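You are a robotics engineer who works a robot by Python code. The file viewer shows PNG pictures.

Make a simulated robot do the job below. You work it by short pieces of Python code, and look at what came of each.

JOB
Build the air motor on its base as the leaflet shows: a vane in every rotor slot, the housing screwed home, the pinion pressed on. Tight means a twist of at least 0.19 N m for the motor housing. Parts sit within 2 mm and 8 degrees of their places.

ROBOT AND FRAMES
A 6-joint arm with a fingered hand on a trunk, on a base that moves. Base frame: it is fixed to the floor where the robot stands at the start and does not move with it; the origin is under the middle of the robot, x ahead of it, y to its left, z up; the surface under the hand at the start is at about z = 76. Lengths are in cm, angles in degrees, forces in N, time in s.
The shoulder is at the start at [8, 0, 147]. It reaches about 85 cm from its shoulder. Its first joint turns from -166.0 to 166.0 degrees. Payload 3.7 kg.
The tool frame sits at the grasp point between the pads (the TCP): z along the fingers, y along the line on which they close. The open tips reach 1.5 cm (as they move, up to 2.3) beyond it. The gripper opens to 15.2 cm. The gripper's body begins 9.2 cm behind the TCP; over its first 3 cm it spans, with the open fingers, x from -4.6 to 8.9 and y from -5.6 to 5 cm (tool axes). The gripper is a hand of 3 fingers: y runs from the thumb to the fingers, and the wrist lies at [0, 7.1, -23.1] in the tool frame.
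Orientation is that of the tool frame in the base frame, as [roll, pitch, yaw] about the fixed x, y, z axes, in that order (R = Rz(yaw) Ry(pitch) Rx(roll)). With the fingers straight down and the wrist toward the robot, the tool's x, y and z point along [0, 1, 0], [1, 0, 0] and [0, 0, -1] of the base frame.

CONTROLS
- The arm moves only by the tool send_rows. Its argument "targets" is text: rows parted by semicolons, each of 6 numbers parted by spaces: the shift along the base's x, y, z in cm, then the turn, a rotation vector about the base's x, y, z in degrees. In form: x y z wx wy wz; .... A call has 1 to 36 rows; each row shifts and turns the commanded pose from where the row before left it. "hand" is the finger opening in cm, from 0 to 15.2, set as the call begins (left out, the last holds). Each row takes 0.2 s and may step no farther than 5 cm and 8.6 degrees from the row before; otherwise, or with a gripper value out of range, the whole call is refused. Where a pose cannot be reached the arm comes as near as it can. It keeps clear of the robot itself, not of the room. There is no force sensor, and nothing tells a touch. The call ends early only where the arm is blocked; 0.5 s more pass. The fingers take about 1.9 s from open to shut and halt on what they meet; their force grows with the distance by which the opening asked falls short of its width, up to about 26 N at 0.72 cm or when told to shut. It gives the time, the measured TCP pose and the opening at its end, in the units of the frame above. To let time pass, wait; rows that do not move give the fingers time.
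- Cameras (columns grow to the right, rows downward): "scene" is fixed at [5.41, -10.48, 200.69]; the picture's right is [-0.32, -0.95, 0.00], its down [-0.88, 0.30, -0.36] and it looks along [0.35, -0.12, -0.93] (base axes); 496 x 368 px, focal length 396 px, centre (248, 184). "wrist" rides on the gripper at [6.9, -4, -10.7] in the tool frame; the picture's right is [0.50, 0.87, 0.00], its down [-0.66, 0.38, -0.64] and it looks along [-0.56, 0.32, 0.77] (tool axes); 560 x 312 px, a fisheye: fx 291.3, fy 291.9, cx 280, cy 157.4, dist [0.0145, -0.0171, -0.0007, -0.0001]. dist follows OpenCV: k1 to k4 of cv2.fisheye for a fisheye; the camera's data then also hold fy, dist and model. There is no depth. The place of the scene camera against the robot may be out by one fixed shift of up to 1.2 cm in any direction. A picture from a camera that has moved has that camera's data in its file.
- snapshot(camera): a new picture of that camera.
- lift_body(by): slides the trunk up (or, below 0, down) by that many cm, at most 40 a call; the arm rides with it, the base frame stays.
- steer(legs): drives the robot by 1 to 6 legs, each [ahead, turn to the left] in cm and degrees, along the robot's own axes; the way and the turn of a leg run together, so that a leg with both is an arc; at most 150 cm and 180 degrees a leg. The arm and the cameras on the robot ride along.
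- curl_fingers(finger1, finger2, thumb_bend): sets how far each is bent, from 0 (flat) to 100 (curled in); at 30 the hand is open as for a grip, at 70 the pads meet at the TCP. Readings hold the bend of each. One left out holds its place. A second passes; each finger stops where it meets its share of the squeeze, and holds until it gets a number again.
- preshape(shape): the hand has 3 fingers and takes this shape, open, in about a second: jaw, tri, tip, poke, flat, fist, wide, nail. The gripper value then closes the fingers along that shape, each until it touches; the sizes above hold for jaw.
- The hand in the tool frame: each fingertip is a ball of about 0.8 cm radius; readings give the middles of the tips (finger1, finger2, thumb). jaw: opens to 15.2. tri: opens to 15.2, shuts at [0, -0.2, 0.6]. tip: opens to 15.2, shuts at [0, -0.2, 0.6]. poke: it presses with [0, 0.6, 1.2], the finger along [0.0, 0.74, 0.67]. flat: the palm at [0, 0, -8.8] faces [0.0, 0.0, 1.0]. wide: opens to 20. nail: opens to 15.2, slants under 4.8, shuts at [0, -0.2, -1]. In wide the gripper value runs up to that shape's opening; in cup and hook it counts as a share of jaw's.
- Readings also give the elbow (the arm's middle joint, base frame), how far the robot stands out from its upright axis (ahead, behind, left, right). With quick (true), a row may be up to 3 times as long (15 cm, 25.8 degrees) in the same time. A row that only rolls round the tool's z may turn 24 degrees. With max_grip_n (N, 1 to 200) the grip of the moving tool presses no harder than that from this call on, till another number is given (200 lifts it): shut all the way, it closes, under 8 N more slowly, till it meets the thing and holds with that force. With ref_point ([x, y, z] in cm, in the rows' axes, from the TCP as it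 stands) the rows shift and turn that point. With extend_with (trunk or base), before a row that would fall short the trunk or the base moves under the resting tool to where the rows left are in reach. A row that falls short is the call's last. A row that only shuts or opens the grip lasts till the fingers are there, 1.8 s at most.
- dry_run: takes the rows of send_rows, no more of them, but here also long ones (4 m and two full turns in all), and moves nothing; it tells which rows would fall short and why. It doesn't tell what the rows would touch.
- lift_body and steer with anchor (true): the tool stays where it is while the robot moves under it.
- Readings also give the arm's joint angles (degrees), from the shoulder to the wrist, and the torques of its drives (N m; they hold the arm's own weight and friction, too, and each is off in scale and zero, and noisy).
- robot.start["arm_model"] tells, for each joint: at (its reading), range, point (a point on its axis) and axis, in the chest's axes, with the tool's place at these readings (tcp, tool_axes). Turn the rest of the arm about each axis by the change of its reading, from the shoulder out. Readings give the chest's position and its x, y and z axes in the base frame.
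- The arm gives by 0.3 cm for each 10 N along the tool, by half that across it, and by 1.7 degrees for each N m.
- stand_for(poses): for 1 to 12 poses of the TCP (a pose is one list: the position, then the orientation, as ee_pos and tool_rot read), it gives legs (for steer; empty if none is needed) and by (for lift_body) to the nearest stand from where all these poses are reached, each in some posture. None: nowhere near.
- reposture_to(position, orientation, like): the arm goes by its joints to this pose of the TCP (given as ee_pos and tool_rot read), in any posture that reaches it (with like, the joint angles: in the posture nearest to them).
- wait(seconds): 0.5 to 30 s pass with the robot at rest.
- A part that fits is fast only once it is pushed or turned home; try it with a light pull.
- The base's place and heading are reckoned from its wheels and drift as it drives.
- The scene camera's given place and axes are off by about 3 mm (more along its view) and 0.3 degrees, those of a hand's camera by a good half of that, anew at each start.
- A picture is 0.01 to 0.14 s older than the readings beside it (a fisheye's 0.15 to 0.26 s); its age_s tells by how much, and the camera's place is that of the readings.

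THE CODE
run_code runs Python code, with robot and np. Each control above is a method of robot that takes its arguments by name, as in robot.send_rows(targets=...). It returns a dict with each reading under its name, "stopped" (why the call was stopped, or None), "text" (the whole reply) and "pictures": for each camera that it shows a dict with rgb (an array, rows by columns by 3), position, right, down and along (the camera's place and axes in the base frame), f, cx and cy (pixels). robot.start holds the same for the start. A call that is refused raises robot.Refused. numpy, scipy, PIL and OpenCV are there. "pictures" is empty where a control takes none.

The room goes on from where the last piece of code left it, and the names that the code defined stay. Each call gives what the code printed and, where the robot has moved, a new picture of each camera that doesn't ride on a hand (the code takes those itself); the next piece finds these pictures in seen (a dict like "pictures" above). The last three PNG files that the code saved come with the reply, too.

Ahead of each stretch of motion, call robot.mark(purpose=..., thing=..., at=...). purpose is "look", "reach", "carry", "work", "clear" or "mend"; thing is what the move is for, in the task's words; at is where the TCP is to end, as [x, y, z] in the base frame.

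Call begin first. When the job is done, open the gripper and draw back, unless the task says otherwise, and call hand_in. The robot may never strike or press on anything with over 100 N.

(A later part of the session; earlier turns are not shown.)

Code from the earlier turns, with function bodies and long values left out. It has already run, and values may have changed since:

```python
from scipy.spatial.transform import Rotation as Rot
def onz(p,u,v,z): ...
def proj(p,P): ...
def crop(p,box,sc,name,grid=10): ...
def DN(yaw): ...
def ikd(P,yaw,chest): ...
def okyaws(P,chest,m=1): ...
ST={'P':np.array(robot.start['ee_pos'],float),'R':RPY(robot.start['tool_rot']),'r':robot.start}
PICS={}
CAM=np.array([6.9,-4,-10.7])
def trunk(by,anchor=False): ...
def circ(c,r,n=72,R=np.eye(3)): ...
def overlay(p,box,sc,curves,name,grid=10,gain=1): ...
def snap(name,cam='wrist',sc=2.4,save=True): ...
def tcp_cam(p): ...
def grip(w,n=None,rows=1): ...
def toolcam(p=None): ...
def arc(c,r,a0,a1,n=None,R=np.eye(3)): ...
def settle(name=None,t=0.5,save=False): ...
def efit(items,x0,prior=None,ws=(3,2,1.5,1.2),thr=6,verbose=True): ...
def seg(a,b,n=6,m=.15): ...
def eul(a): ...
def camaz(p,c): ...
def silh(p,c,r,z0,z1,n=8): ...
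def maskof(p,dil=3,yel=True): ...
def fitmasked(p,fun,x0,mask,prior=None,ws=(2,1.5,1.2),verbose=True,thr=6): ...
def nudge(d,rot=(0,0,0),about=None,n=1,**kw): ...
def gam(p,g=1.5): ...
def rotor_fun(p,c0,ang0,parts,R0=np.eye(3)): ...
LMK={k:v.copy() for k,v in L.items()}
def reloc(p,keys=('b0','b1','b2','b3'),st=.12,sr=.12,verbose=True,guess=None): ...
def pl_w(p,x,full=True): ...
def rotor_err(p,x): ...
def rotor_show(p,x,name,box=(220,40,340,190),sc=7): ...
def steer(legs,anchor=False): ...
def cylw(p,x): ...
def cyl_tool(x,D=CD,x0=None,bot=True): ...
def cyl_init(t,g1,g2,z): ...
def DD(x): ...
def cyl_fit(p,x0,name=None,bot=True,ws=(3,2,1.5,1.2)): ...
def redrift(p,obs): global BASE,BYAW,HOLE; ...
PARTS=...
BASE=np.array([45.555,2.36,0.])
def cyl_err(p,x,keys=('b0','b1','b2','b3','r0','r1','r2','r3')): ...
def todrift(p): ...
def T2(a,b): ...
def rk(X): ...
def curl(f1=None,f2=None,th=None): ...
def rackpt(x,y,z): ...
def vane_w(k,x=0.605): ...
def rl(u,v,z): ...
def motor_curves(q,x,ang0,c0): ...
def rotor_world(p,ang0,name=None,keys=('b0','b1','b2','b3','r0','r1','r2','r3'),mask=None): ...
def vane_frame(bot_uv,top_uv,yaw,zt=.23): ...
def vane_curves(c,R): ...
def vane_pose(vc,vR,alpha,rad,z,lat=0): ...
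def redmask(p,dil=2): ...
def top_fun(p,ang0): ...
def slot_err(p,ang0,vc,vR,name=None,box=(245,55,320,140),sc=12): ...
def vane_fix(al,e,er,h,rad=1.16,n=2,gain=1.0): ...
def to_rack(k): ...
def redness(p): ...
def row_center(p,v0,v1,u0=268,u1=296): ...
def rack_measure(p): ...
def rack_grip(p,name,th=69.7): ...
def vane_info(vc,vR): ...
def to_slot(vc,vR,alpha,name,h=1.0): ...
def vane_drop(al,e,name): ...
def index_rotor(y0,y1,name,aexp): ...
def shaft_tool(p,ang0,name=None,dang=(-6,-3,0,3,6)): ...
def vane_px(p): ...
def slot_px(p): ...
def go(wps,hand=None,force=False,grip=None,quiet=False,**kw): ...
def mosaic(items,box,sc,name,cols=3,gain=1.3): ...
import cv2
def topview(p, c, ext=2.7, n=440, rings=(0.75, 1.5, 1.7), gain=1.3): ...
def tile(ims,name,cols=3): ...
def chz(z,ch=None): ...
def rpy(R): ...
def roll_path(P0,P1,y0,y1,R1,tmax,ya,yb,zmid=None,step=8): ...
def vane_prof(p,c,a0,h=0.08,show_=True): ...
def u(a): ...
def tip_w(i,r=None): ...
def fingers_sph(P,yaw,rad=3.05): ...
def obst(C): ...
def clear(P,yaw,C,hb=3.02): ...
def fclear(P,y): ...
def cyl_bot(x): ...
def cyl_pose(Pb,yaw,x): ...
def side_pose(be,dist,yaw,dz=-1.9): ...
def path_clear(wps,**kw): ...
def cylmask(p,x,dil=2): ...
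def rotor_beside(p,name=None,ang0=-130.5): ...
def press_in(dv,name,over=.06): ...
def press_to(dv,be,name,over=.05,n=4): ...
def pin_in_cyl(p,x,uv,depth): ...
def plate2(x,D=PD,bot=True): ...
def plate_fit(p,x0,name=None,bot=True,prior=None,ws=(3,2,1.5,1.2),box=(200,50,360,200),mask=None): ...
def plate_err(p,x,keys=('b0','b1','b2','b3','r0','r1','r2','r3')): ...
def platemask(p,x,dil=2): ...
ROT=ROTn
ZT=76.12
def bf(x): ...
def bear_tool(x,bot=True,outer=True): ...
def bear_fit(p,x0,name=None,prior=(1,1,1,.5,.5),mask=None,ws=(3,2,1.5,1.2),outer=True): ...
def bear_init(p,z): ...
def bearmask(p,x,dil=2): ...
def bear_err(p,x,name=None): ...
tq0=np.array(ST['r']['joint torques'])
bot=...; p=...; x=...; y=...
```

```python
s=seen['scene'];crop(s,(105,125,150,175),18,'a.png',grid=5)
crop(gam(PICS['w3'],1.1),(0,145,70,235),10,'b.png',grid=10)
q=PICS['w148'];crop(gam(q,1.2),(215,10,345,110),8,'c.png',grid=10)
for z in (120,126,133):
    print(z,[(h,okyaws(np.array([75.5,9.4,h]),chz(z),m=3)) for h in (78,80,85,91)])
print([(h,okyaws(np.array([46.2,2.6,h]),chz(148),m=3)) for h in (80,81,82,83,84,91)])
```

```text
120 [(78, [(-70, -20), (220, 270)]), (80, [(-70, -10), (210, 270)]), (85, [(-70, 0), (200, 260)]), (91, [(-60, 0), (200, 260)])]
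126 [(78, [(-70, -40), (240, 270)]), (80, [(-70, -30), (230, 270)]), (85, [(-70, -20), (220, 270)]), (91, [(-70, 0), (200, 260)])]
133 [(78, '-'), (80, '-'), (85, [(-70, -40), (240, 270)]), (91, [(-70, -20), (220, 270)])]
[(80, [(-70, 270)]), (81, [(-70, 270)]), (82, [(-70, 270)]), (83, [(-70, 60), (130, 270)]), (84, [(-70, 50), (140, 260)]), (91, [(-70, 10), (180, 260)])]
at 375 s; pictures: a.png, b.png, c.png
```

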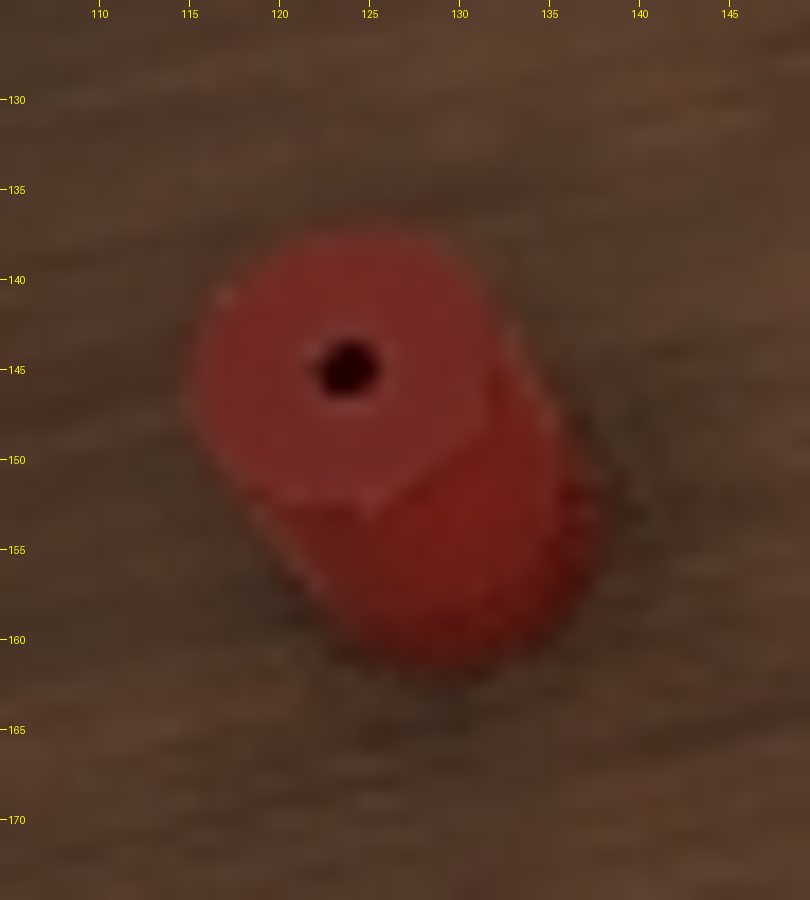

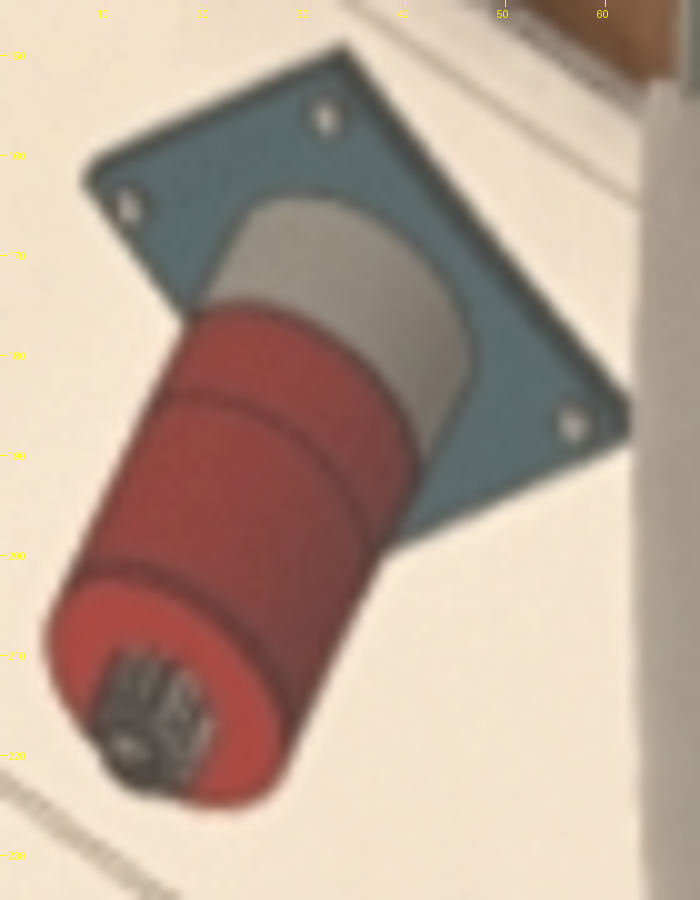

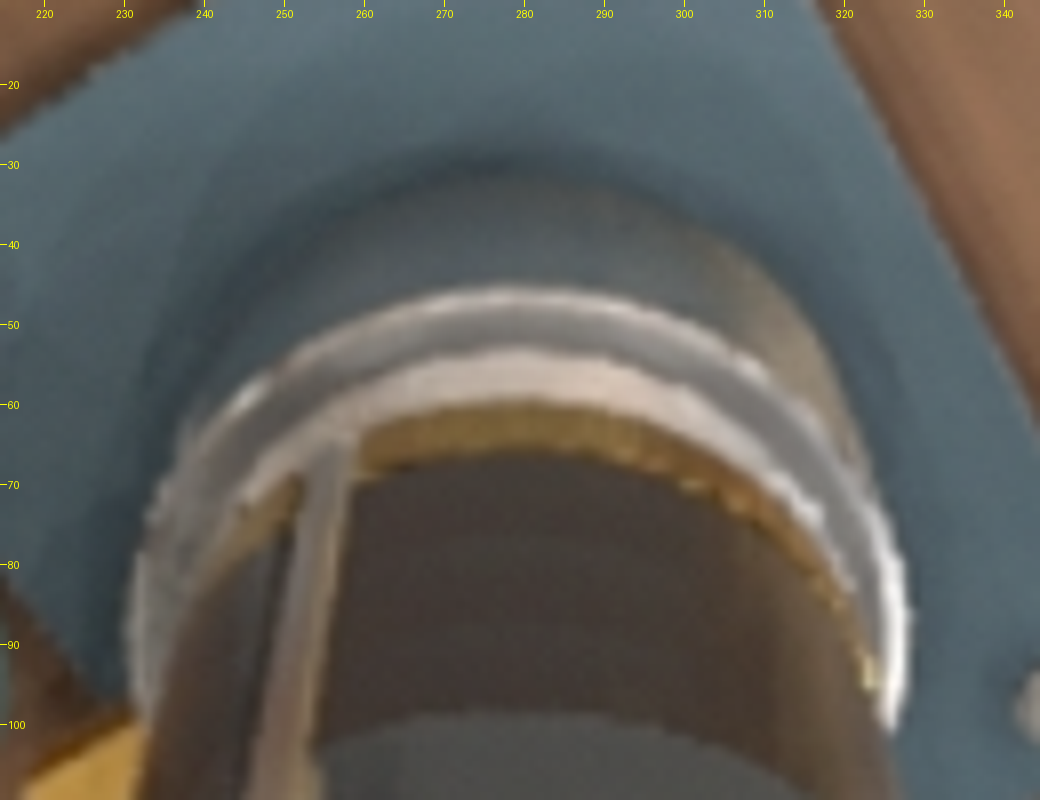

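```python
robot.mark(purpose='clear',thing='bearing',at=[46.4,2.6,91])
go([((46.42,2.56,89),232),((47.5,2.9,91.5),236)],vs=2.2,quiet=True)
robot.mark(purpose='reach',thing='motor housing',at=[75.5,9.4,78.2])
r=robot.preshape(shape='jaw');ST['r']=r
go([((60,6,92),248),((75.3,9.2,89.5),258)],hand=8.6,vs=4,quiet=True)
p=settle('w169',save=True)
```

```text
check True rows 4 margin 11.7 qend [ -15.75    2.96    0.    130.68  -30.37 -103.27 -145.32]
  cmd [47.5  2.9 91.5] err [-0.21  0.02 -0.12] rot err [ 0.06  0.08 -0.1 ]
check True rows 9 margin 12.9 qend [ -11.8    46.35    0.     52.66  -17.13  -62.63 -153.1 ]
  cmd [75.3  9.2 89.5] err [ 0.08  0.02 -0.29] rot err [-0.09  0.53 -0.1 ]
t 379.6 pos [75.38, 9.23, 89.19] rot [179.7, -0.1, -102.1] w 8.57 stop None 
  q [-11.9, 46.9, 0.0, 51.1, -17.3, -62.0, -152.7] tq [0.34, 16.74, 0.88, 5.74, -0.23, 0.59, 0.04] 
  tips [[4.41, 2.51, 0.69], [-4.45, 2.51, 0.62], [0.04, -5.1, 0.68]] chest [8.05, -0.48, 132.93] [7.99, -0.46, 0.2]
  tcp by cam [75.24  9.37 89.32]
at 380 s; pictures: scene, w169.png
```

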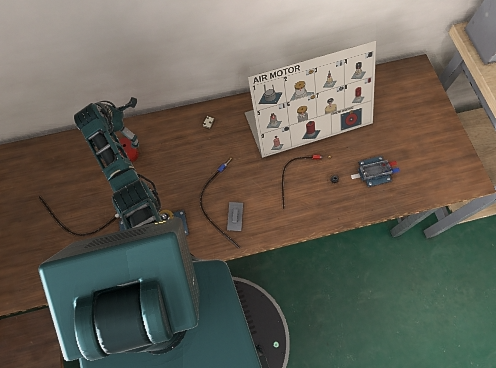

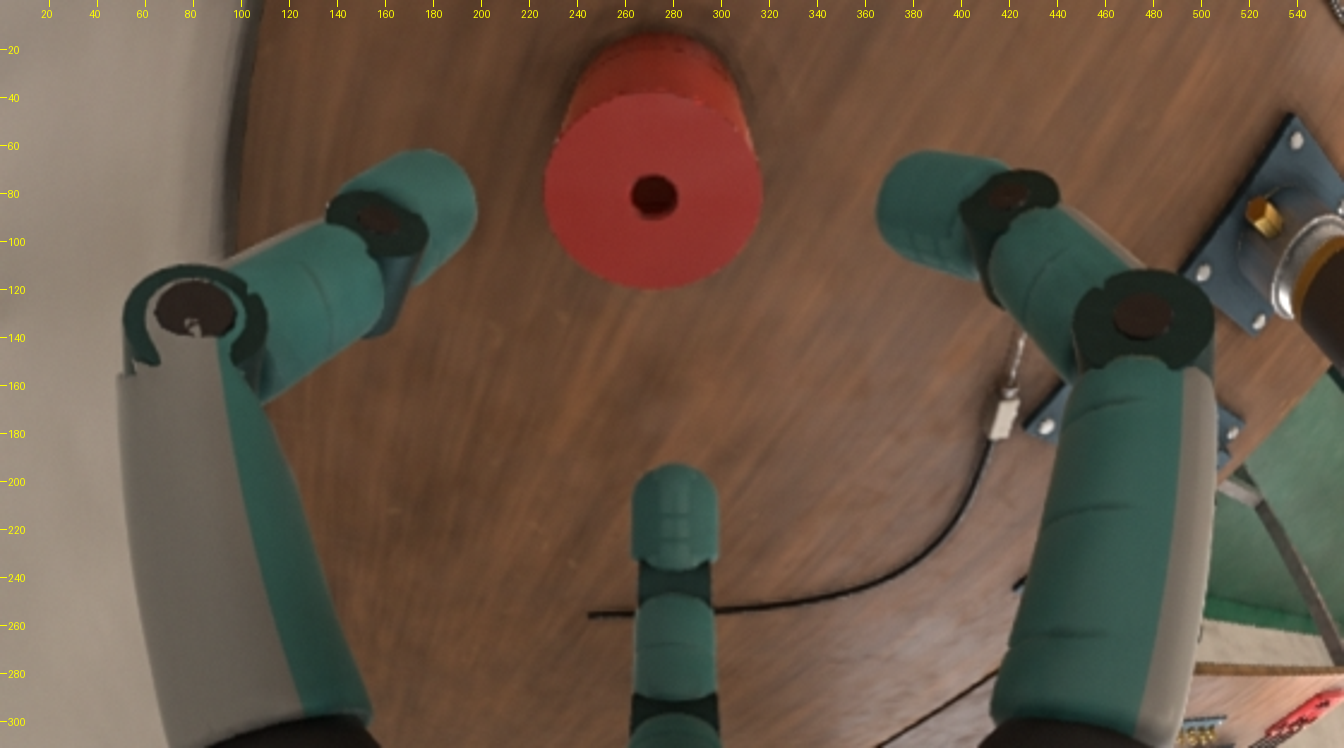

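```python
P_,R_=tcp_cam(p);az=camaz(p,PARTS['housing'])
def redpic(p):
    a=p['rgb'].astype(float);r=np.clip((a[...,0]-a[...,1])/(a[...,0]+a[...,1]+20)*400,0,255)
    q=dict(p);q['rgb']=np.repeat(r[...,None],3,-1).astype(np.uint8);return q
def hf(x):
    c=np.array([x[0],x[1],ZT+x[3]])
    return [circ(c,x[2],60),circ(c,x[4],24),arc([x[0],x[1],ZT],x[2],az-55,az+55,20)]
c0=onz(p,272,81.5,83.3)
xh=efit([(p,hf)],[c0[0],c0[1],3.0,7.2,.62],None,(4,3,2,1.5,1.2),4,True)
overlay(p,(215,0,335,130),7,hf(xh),'a.png',gain=1.2)
ch_=np.array([xh[0],xh[1],ZT+xh[3]]);print(ch_-P_)
```

```text
fit [75.709, 9.566, 2.919, 6.945, 0.65] 
  sd [0.01, 0.028, 0.014, 0.065, 0.01] rms 0.42 n 96
[ 0.47  0.2  -6.26]
at 380 s; pictures: a.png
```

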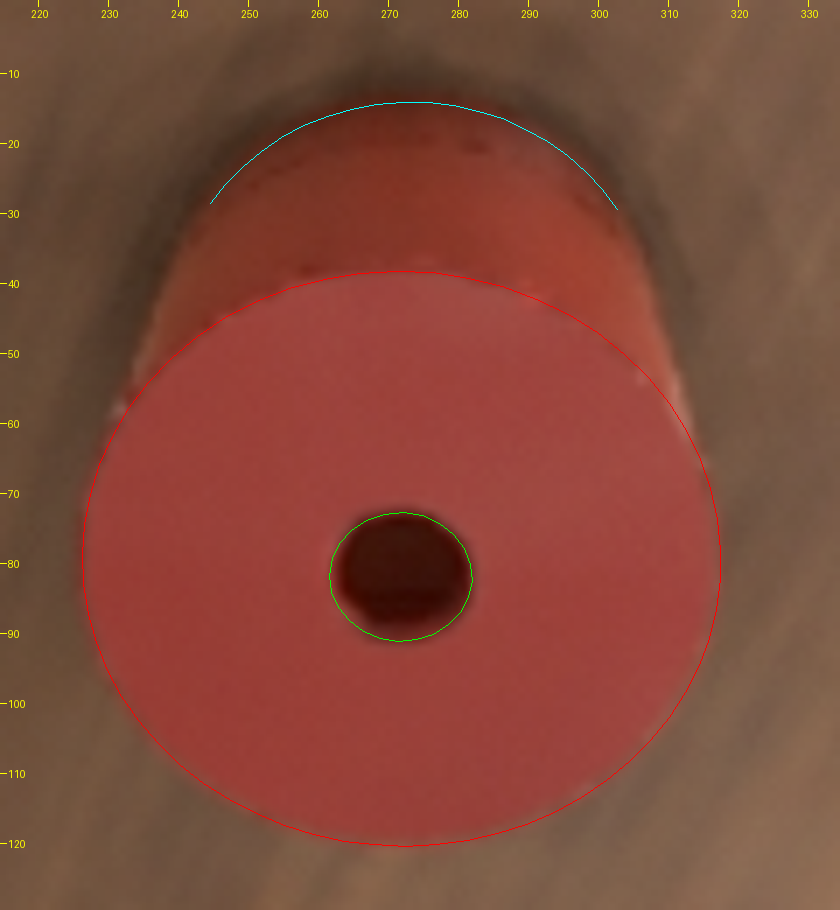

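```python
for z in (82.9,82.6,82.3,82.0):
    qs=[ikd(np.array([46.3,2.6,z]),y,chz(148))[0] for y in range(60,135,5)];print(z,min(q[5] for q in qs).round(1),min(q[3] for q in qs).round(1))
HD=dict(R=xh[2],H=xh[3],h=xh[4])
go([(ST['P']+[.47,.2,-1.5],258)],vs=1.0,quiet=True)
trunk(-9.8)
p=snap('w170');
```

```text
82.9 -114.5 57.7
82.6 -113.6 56.6
82.3 -112.7 55.4
82.0 -111.8 54.1
check True rows 3 margin 19.3 qend [ -11.9    47.78    0.     46.49  -18.    -58.13 -151.35]
  cmd [75.77  9.4  88.  ] err [-0.1   0.   -0.08] rot err [-0.13  0.34 -0.  ]
t 382.3 pos [75.68, 9.48, 78.07] rot [179.7, -0.1, -102.1] w 8.56 stop None 
  q [-12.0, 48.3, 0.0, 44.8, -18.2, -57.5, -150.9] tq [0.14, 17.64, 0.79, 5.05, -0.32, 0.65, 0.1] 
  tips [[4.41, 2.51, 0.69], [-4.45, 2.51, 0.62], [0.04, -5.1, 0.68]] chest [7.91, -0.57, 123.29] [7.99, -0.46, 0.2]
  cmd [75.77  9.4  78.2 ] err [-0.09  0.08 -0.13]
at 382 s; pictures: scene, w170.png
```

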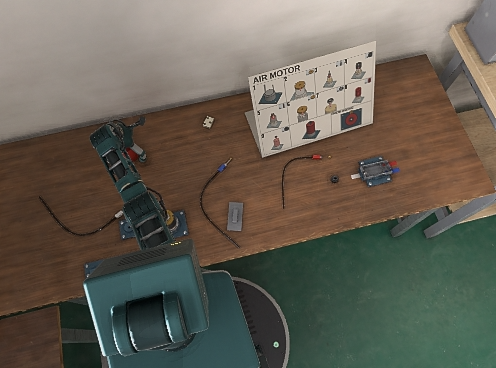

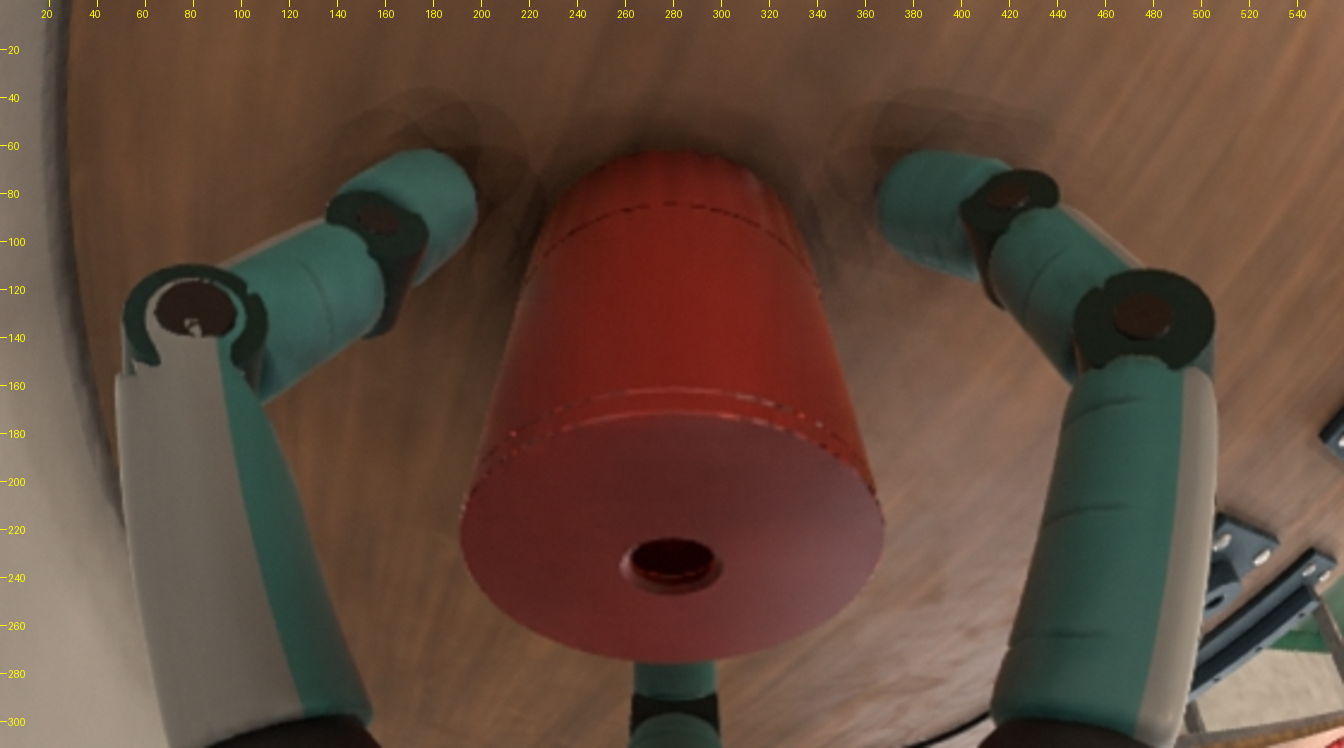

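```python
def hous_tool(x,D=None):
    """x: bottom centre in the tool, tilts"""
    D=HD if D is None else D
    Rt=eul([x[3],x[4],0]);c=np.array(x[:3]);top=np.array([0,0,-D['H']])
    C=[circ(top,D['R']-.02,70),arc([0,0,0],D['R'],-30-50,-30+50,26)]
    b=np.degrees(np.arccos(D['R']/7.98))
    for s in (1,-1):
        an=np.radians(-30.1+s*b);v=np.array([np.cos(an),np.sin(an),0])*D['R']
        C.append(seg(v+[0,0,-.6],v+[0,0,-D['H']+.6],16))
    return [k@Rt.T+c for k in C]
def hous_fit(p,x0,name=None,prior=(1,1,1,4,4),ws=(3,2,1.5,1.2)):
    t=toolcam(p);x,g=fitmasked(t,hous_tool,x0,maskof(p,2,False),prior=list(prior),ws=ws,thr=3)
    if name: overlay(t,(180,20,380,290),4,g(x),name,gain=1.3)
    return x
t=toolcam(p)
f=lambda y:hous_tool([*y[:3],0,0],dict(R=HD['R'],H=y[3]))
y=efit([(t,f)],[0,0,1.9,6.95],None,(6,4,3,2,1.5,1.2),3,True)
overlay(t,(180,20,380,290),4,f(y),'a.png',gain=1.3)
```

```text
fit [-0.024, -0.059, 2.192, 7.438] 
  sd [0.009, 0.007, 0.04, 0.036] rms 0.50 n 115
at 382 s; pictures: a.png
```

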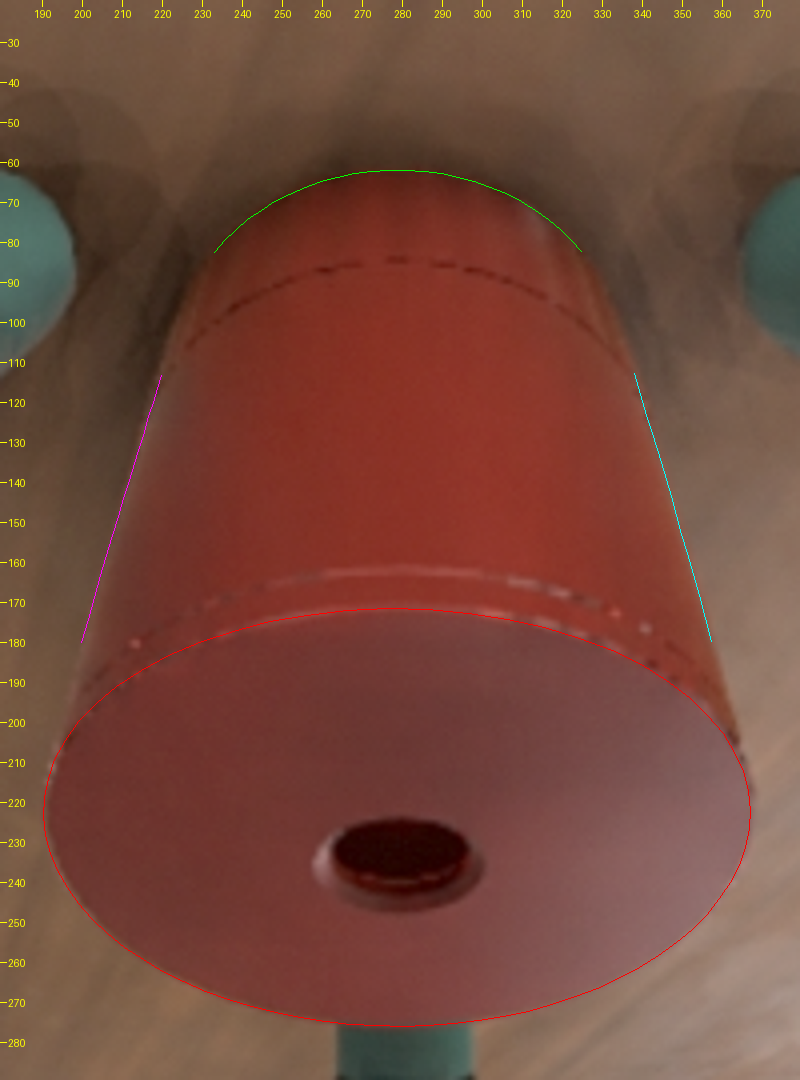

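```python
p=snap('w171',save=False);pA=PICS['w169']
def withtcp(p):
    r=p['r'];P=(np.array(r['ee_pos'])+tcp_cam(p)[0])/2;R=tcp_cam(p)[1];q=dict(p);q['position']=P+R@CAM;return q
qa,qb=withtcp(pA),withtcp(p);print(tcp_cam(qa)[0],tcp_cam(qb)[0])
def hw(q,off):
    az=camaz(q,[75.7,9.5,0])
    def f(y):
        c=np.array([y[0],y[1],y[2]])+(np.r_[y[5],y[6],0] if off else 0)
        return [circ(c+[0,0,y[4]],y[3]-.02,70),arc(c,y[3],az-50,az+50,26)]+silh(q,c,y[3],c[2]+2.2,c[2]+y[4]-.6,12)
    return f
y=efit([(qa,hw(qa,1)),(qb,hw(qb,0))],[75.7,9.5,76.1,2.88,7.25,0,0],[9,9,9,9,9,.1,.1],(4,3,2,1.5,1.2),3,True)
overlay(qa,(215,0,335,130),6,hw(qa,1)(y),'a.png',gain=1.2)
print('rel',y[:3]-tcp_cam(qb)[0])
# the boss and the spigot, about the known axis
for k in ('w165','w167','w168'):
    q=reloc(PICS[k],('b0','b1','b2','b3','r0','r1','r2','r3'),verbose=False);az=camaz(q,ROT)
    f=lambda y:[arc([BASE[0]+y[2],BASE[1]+.02,y[0]],y[1],az-85,az+85,50)]
    efit([(q,f)],[79.95,2.87,.05],None,(4,3,2,1.5,1.2),5,True)
overlay(q,(215,20,345,120),8,[arc([BASE[0]+.05,BASE[1]+.02,z],r_,az-85,az+85,50) for z,r_ in ((79.9,2.9),(79.9,2.55),(80.65,2.55),(76.6,2.9))],'b.png',gain=1.2)
```

```text
[75.31  9.3  89.25] [75.64  9.46 78.08]
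fit [75.759, 9.31, 76.155, 2.853, 7.292, 0.09, -0.008] 
  sd [0.008, 0.021, 0.047, 0.007, 0.036, 0.008, 0.015] rms 0.47 n 226
rel [ 0.12 -0.15 -1.93]
fit [79.471, 2.93, 0.059] 
  sd [0.034, 0.006, 0.006] rms 0.29 n 47
fit [79.468, 2.926, 0.054] 
  sd [0.026, 0.005, 0.005] rms 0.28 n 46
fit [79.446, 2.923, 0.049] 
  sd [0.027, 0.006, 0.006] rms 0.30 n 47
at 382 s; pictures: a.png, b.png
```

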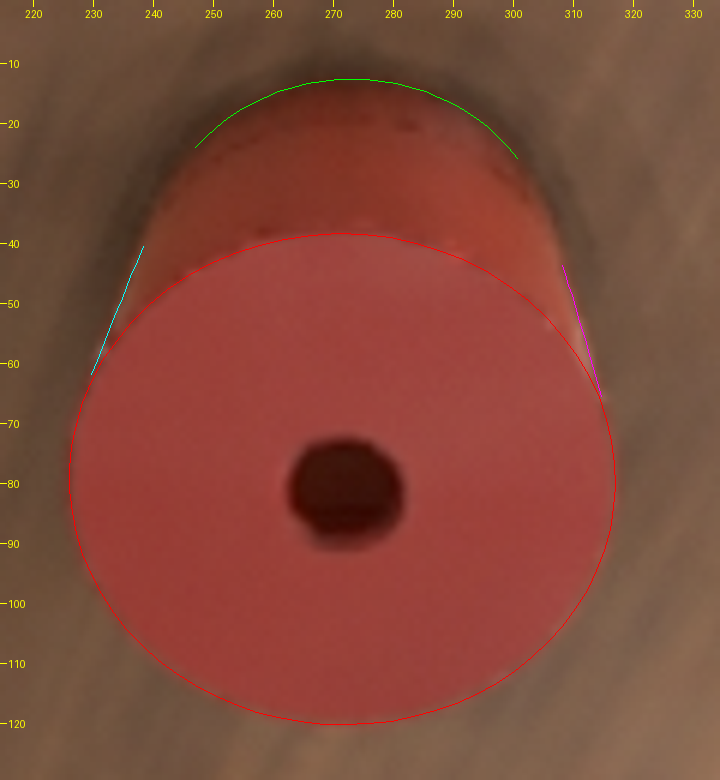

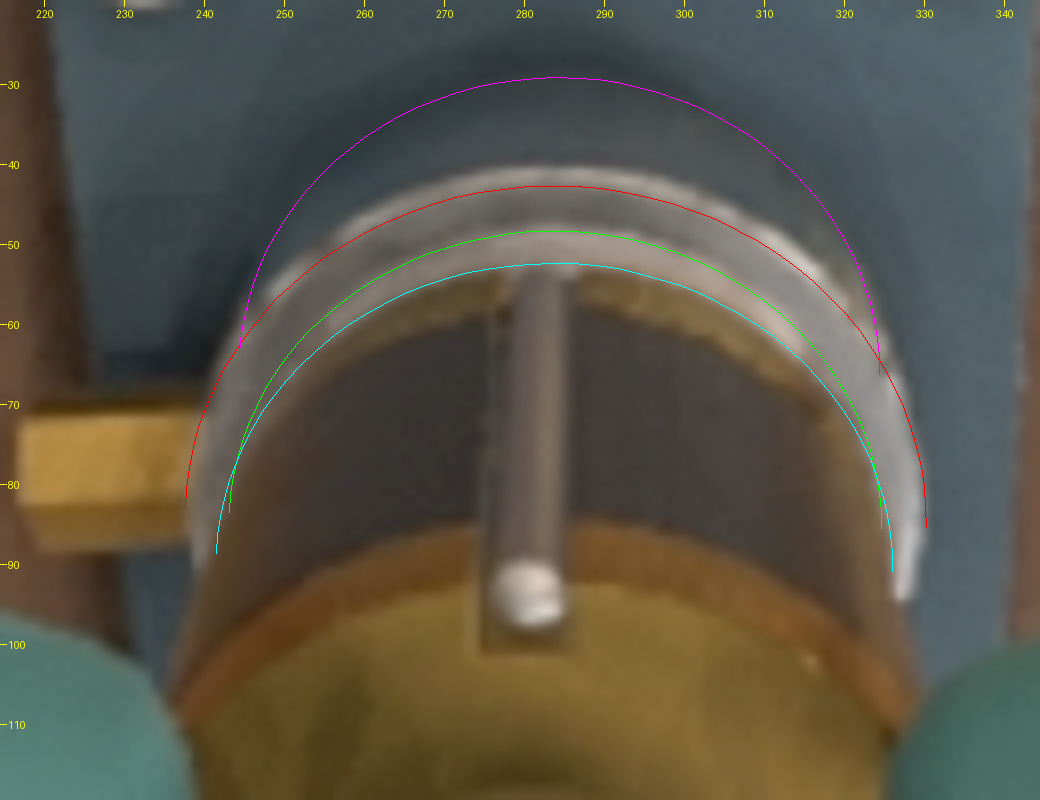

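```python
HD=dict(R=2.88,H=7.35,h=.62)
grip(0,22,rows=3)
p=snap('w172',save=False);x=hous_fit(p,[0.1,-.1,2.0,0,0])
robot.mark(purpose='carry',thing='motor housing',at=[46.3,2.6,82.5])
nudge([0,0,1.0],n=3)
p=snap('w173',save=False);x=hous_fit(p,x,'a.png')
```

```text
t 384.3 pos [75.72, 9.39, 77.98] rot [179.6, -0.1, -102.1] w 5.35 stop None 
  q [-12.0, 48.3, 0.0, 44.7, -18.3, -57.3, -150.8] tq [0.34, 18.07, 0.69, 5.58, -0.27, 0.71, 0.07] 
  tips [[2.87, 1.71, 0.59], [-2.79, 1.61, 0.44], [0.01, -3.56, 0.59]] chest [7.95, -0.56, 123.29] [7.99, -0.46, 0.2]
fit [0.01, -0.052, 1.923, -0.205, -0.661] 
  sd [0.008, 0.008, 0.005, 0.079, 0.058] rms 0.41 n 125
check True rows 3 margin 20.1 qend [ -11.96   48.01    0.     47.83  -17.75  -59.66 -151.85]
t 385.3 pos [75.63, 9.36, 79.12] rot [179.6, -0.1, -102.1] w 5.35 stop None 
  q [-12.0, 48.1, 0.0, 47.3, -17.8, -59.6, -151.7] tq [0.28, 17.7, 0.77, 6.01, -0.19, 0.58, 0.02] 
  tips [[2.87, 1.71, 0.59], [-2.79, 1.61, 0.44], [0.01, -3.56, 0.59]] chest [7.96, -0.56, 123.29] [7.99, -0.46, 0.2]
  cmd [75.77  9.4  79.2 ] err [-0.14 -0.04 -0.08] rot err [-0.01  0.41 -0.1 ]
fit [0.024, -0.037, 1.919, -0.249, -0.314] 
  sd [0.007, 0.007, 0.005, 0.074, 0.057] rms 0.41 n 121
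at 385 s; pictures: scene, a.png
```

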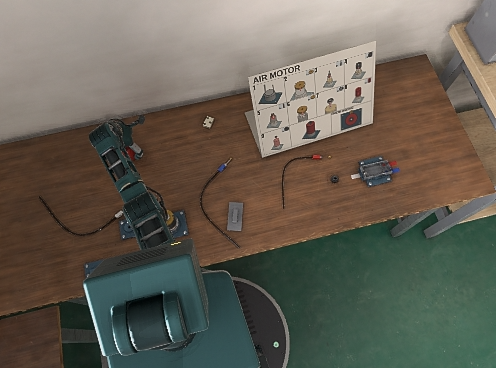

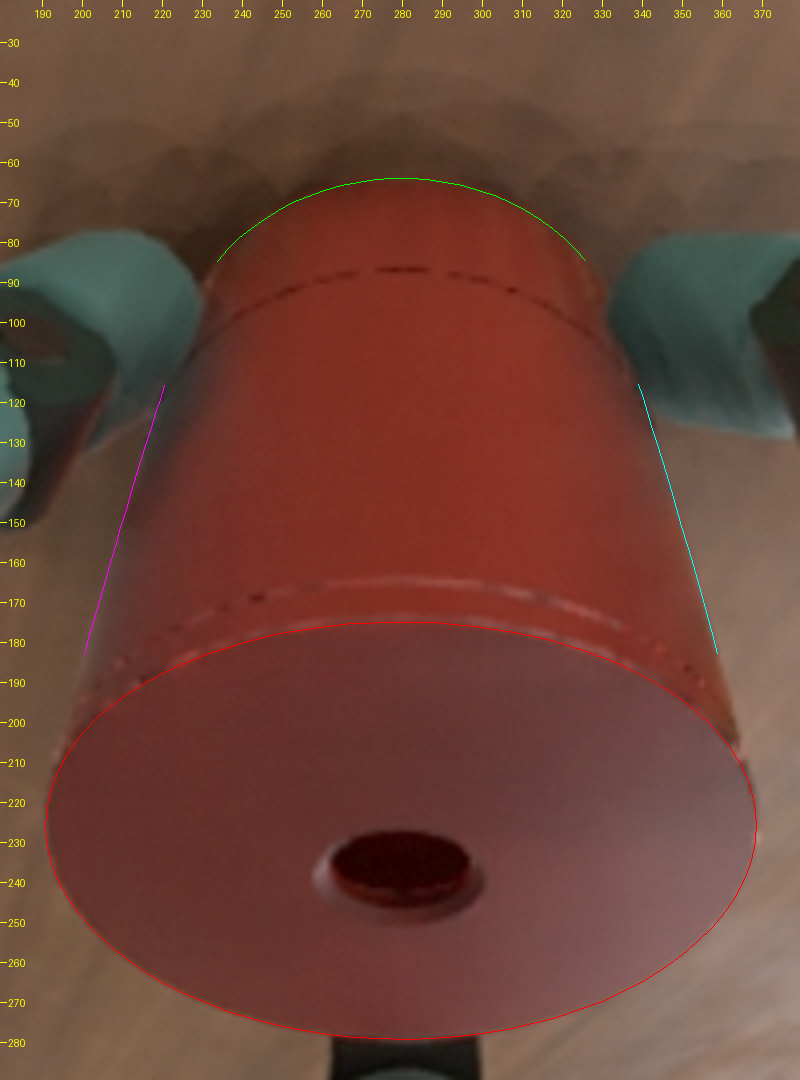

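```python
XH=x.copy()
trunk(24.5)
yw=262;Pt=np.array([46.3,2.6,88.4])-DN(yw)@np.r_[XH[:2],0]
go([((62,6.3,97.5),260),(Pt+[2,.5,3.6],yw),(Pt+[0,0,2.8],yw),(Pt,yw)],vs=3.5,quiet=True)
p=settle('w174');x=hous_fit(p,XH,'a.png');crop(gam(p,1.3),(160,0,400,130),5,'b.png')
```

```text
t 388.9 pos [75.67, 9.47, 103.37] rot [179.6, -0.1, -102.1] w 5.34 stop None 
  q [-12.0, 48.1, 0.0, 47.9, -17.7, -60.2, -151.9] tq [0.26, 18.28, 0.63, 6.07, -0.22, 0.57, 0.06] 
  tips [[2.87, 1.71, 0.59], [-2.79, 1.61, 0.44], [0.01, -3.56, 0.59]] chest [8.04, -0.51, 147.54] [7.99, -0.46, 0.2]
  cmd [ 75.77   9.4  103.7 ] err [-0.1   0.07 -0.33]
check True rows 12 margin 12.1 qend [  -9.8   -10.48    0.    104.    -13.91  -55.73 -158.1 ]
  cmd [46.27  2.63 88.4 ] err [ 0.05  0.09 -0.24] rot err [ 0.18  0.58 -0.2 ]
t 392.4 pos [46.32, 2.72, 88.21] rot [179.5, 0.1, -98.2] w 5.37 stop None 
  q [-9.8, -10.0, 0.0, 103.5, -13.7, -56.1, -158.0] tq [0.25, 4.62, 0.74, 5.9, -0.21, 0.68, 0.06] 
  tips [[2.87, 1.71, 0.59], [-2.81, 1.61, 0.64], [0.01, -3.56, 0.59]] chest [8.0, -0.51, 147.55] [7.99, -0.46, 0.2]
  tcp by cam [46.2   2.63 88.12]
fit [0.027, -0.011, 1.929, -0.529, -0.303] 
  sd [0.008, 0.008, 0.006, 0.079, 0.063] rms 0.42 n 121
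at 392 s; pictures: scene, a.png, b.png
```

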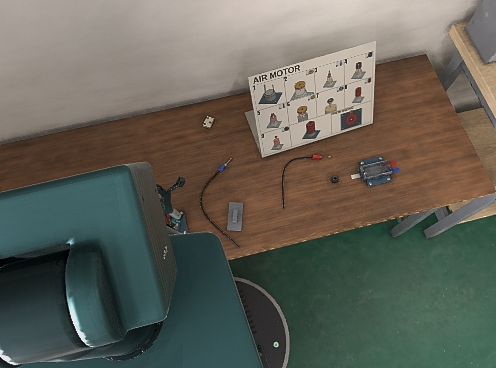

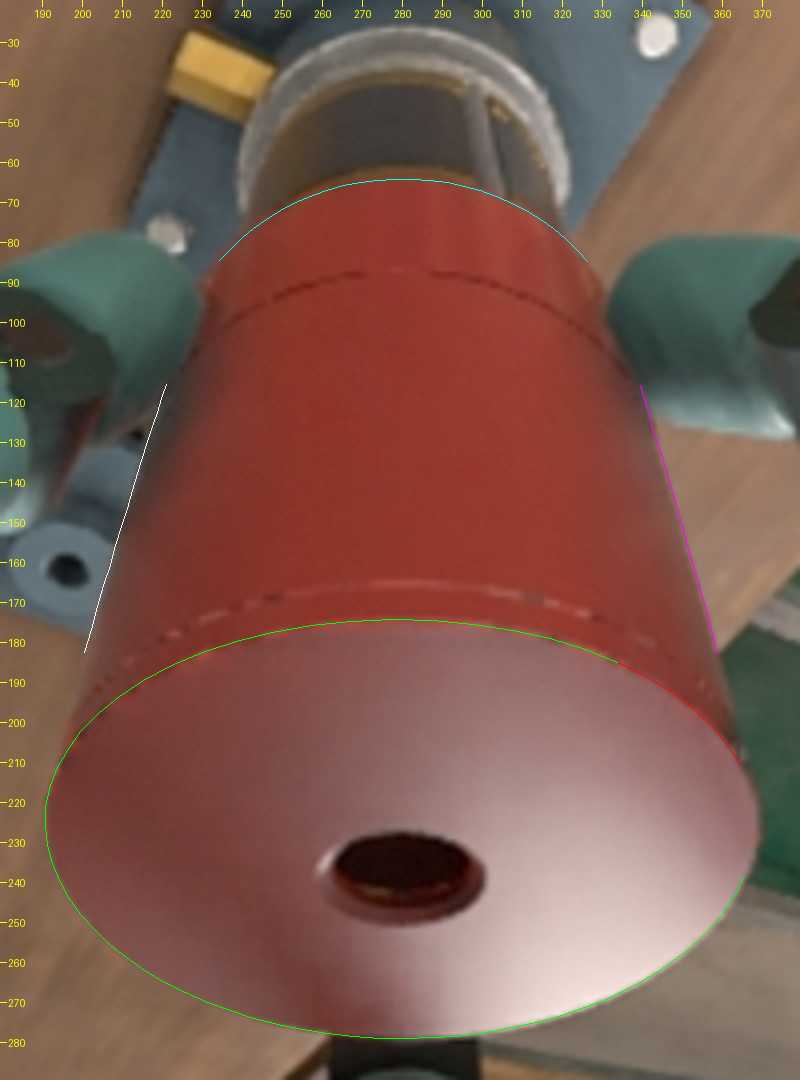

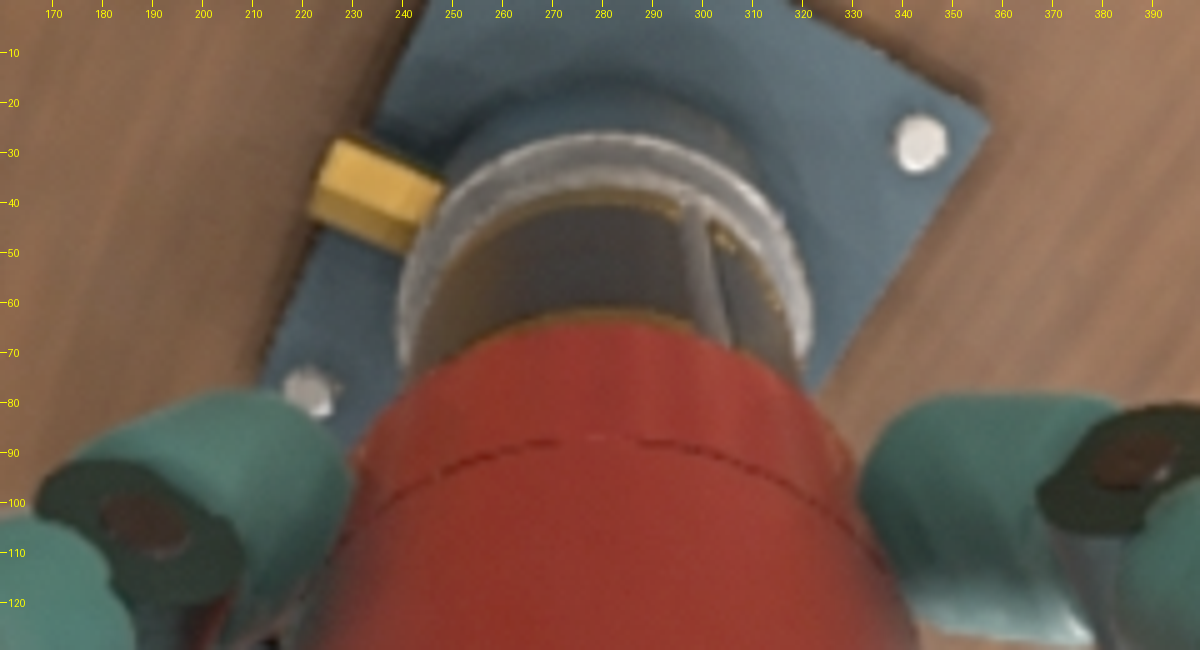

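```python
def housmask(p,x,dil=2):
    Ro=eul([x[3],x[4],0]);t=toolcam(p);b=np.array(x[:3]);tp=b-Ro[:,2]*HD['H']
    uv=np.vstack([proj(t,circ(tp,HD['R'],R=Ro)),proj(t,circ(b,HD['R'],R=Ro))])
    m=np.zeros(p['rgb'].shape[:2],np.uint8);cv2.fillConvexPoly(m,cv2.convexHull(np.round(uv).astype(np.int32)),1)
    return cv2.dilate(m,np.ones((2*dil+1,2*dil+1),np.uint8))>0
def hous_err(p,x,name=None):
    m=housmask(p,x);keys=[]
    for k in ('b0','b1','b2','b3','r0','r1','r2','r3'):
        uv=proj(p,LMK[k])[0]
        if 3<uv[0]<556 and 3<uv[1]<308 and not m[int(uv[1])-3:int(uv[1])+4,int(uv[0])-3:int(uv[0])+4].any(): keys.append(k)
    q=reloc(p,keys);P,R=tcp_cam(q);Ro=R@eul([x[3],x[4],0]);bot=P+R@x[:3];top=bot-Ro[:,2]*HD['H'];az=camaz(q,ROT)
    f=lambda y:[arc([y[0],y[1],y[2]],2.925,az-85,az+85,50)]
    try:
        y,g=fitmasked(q,f,[BASE[0]+.05,BASE[1]+.02,79.46],maskof(p,2,False)|m,prior=[.3,.3,.03],ws=(2.5,2,1.5,1.2),thr=5,verbose=False)
        if name: overlay(q,(200,0,360,120),6,g(y),name,gain=1.3)
    except Exception: y=np.zeros(3)+BASE
    print('housing foot',bot-BASE,'top',top-BASE,'boss',y-BASE);return bot-BASE,top-BASE,y-BASE
bot,top,y=hous_err(p,x,'a.png')
```

```text
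reloc ['b3', 'r0'] [ 0.01  0.05  0.01  0.01  0.   -0.04] res px [ 0.01  0.04 -0.03 -0.03]
housing foot [ 0.05  0.09 86.2 ] top [ 0.16  0.02 93.55] boss [ 0.03  0.04 79.48]
at 392 s; pictures: a.png
```

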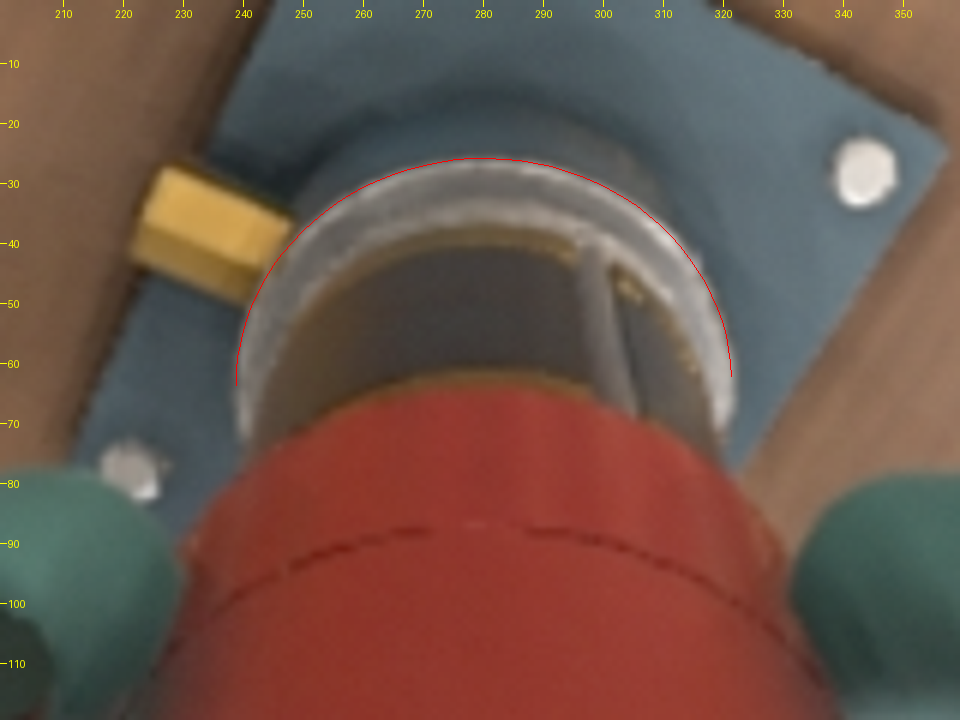

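```python
tq0=np.array(ST['r']['joint torques'])
Rr=Rot.from_rotvec(np.radians([-.4,-.8,0])).as_matrix()@ST['R']
P0=ST['P']+ST['R']@x[:3]-Rr@x[:3]+[-.01,-.03,0]
go([(P0+[0,0,-.25],Rr),(P0+[0,0,-1.6],Rr)],vs=.28,ease=False)
p=snap('w175',save=False);x=hous_fit(p,x);bot,top,y=hous_err(p,x,'a.png');print(np.array(p['r']['joint torques'])-tq0)
```

```text
check True rows 6 margin 14.9 qend [ -10.28  -10.66    0.    100.41  -15.63  -51.52 -156.11]
t 394.1 pos [46.26, 2.82, 86.66] rot [-179.3, -0.1, -98.2] w 5.38 stop None 
  q [-10.4, -10.6, 0.0, 100.3, -15.5, -51.7, -155.9] tq [0.13, 3.85, 0.73, 5.65, -0.11, 0.57, 0.11] 
  tips [[2.87, 1.71, 0.59], [-2.81, 1.61, 0.64], [0.01, -3.56, 0.59]] chest [8.0, -0.53, 147.55] [7.99, -0.46, 0.2]
  cmd [46.23  2.61 86.8 ] err [ 0.03  0.21 -0.14] rot err [ 0.2   0.12 -0.2 ]
fit [0.026, -0.034, 1.916, -0.449, -0.171] 
  sd [0.006, 0.007, 0.005, 0.068, 0.058] rms 0.39 n 123
reloc ['b3', 'r0'] [ 0.   -0.   -0.   -0.03  0.01 -0.1 ] res px [ 0.04  0.06 -0.06 -0.08]
housing foot [-0.03  0.04 84.64] top [-0.06  0.04 91.99] boss [ 0.03 -0.01 79.51]
[-0.12 -0.77 -0.01 -0.25  0.1  -0.11  0.05]
at 394 s; pictures: scene, a.png
```

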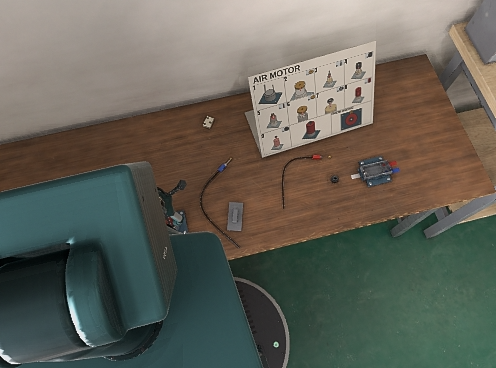

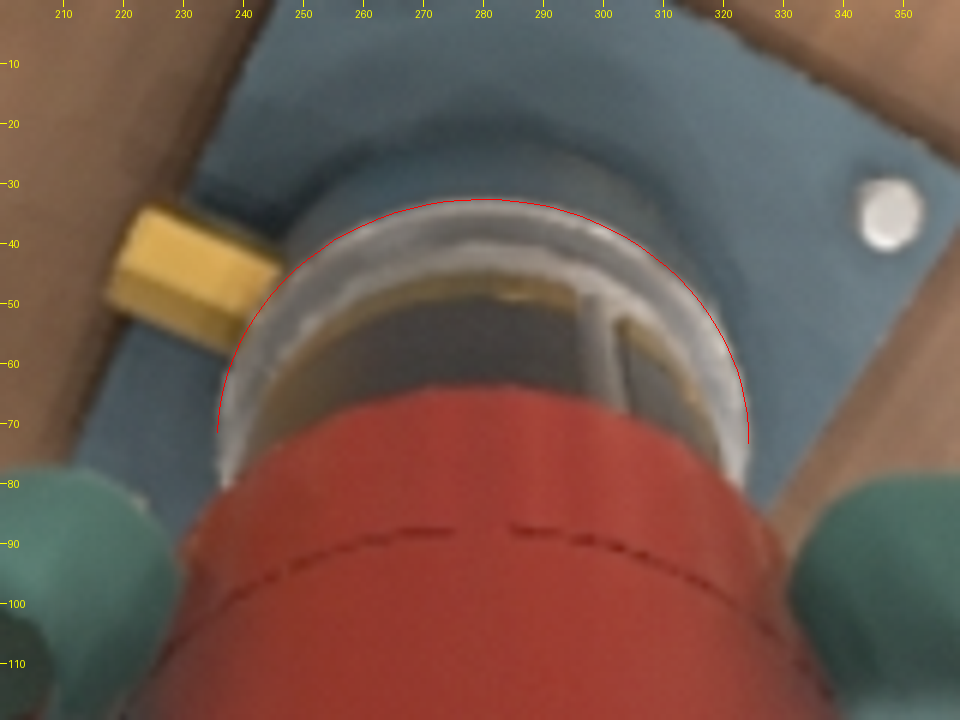

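```python
go([(ST['P']+[.05,-.04,-3.1],ST['R'])],vs=.55)
p=snap('w176',save=False);x=hous_fit(p,x,'b.png');bot,top,y=hous_err(p,x,'a.png');print(np.array(p['r']['joint torques'])-tq0)
```

```text
check True rows 7 margin 16.1 qend [ -10.21   -9.57    0.     92.56  -17.28  -45.02 -153.64]
t 396.0 pos [46.36, 2.67, 83.47] rot [-179.4, -0.1, -98.2] w 5.42 stop None 
  q [-10.0, -9.3, 0.0, 92.0, -16.9, -44.9, -153.7] tq [0.42, 4.09, 0.8, 5.88, -0.36, 0.77, 0.06] 
  tips [[2.87, 1.71, 0.59], [-2.81, 1.61, 0.64], [-0.03, -3.42, 0.52]] chest [7.99, -0.52, 147.55] [7.99, -0.46, 0.2]
  cmd [46.28  2.57 83.7 ] err [ 0.08  0.1  -0.23] rot err [ 0.22  0.22 -0.2 ]
fit [0.018, -0.032, 1.916, -0.273, -0.266] 
  sd [0.007, 0.007, 0.005, 0.072, 0.065] rms 0.38 n 121
reloc ['b3', 'r0', 'r1'] [ 0.08  0.07 -0.06  0.01 -0.01 -0.04] res px [-0.03  0.06  0.02  0.17 -0.02 -0.3 ]
housing foot [ 0.05 -0.08 81.46] top [ 0.02 -0.1  88.81] boss [ 0.03  0.   79.47]
[ 0.17 -0.53  0.06 -0.02 -0.15  0.09  0.  ]
at 396 s; pictures: scene, b.png, a.png
```

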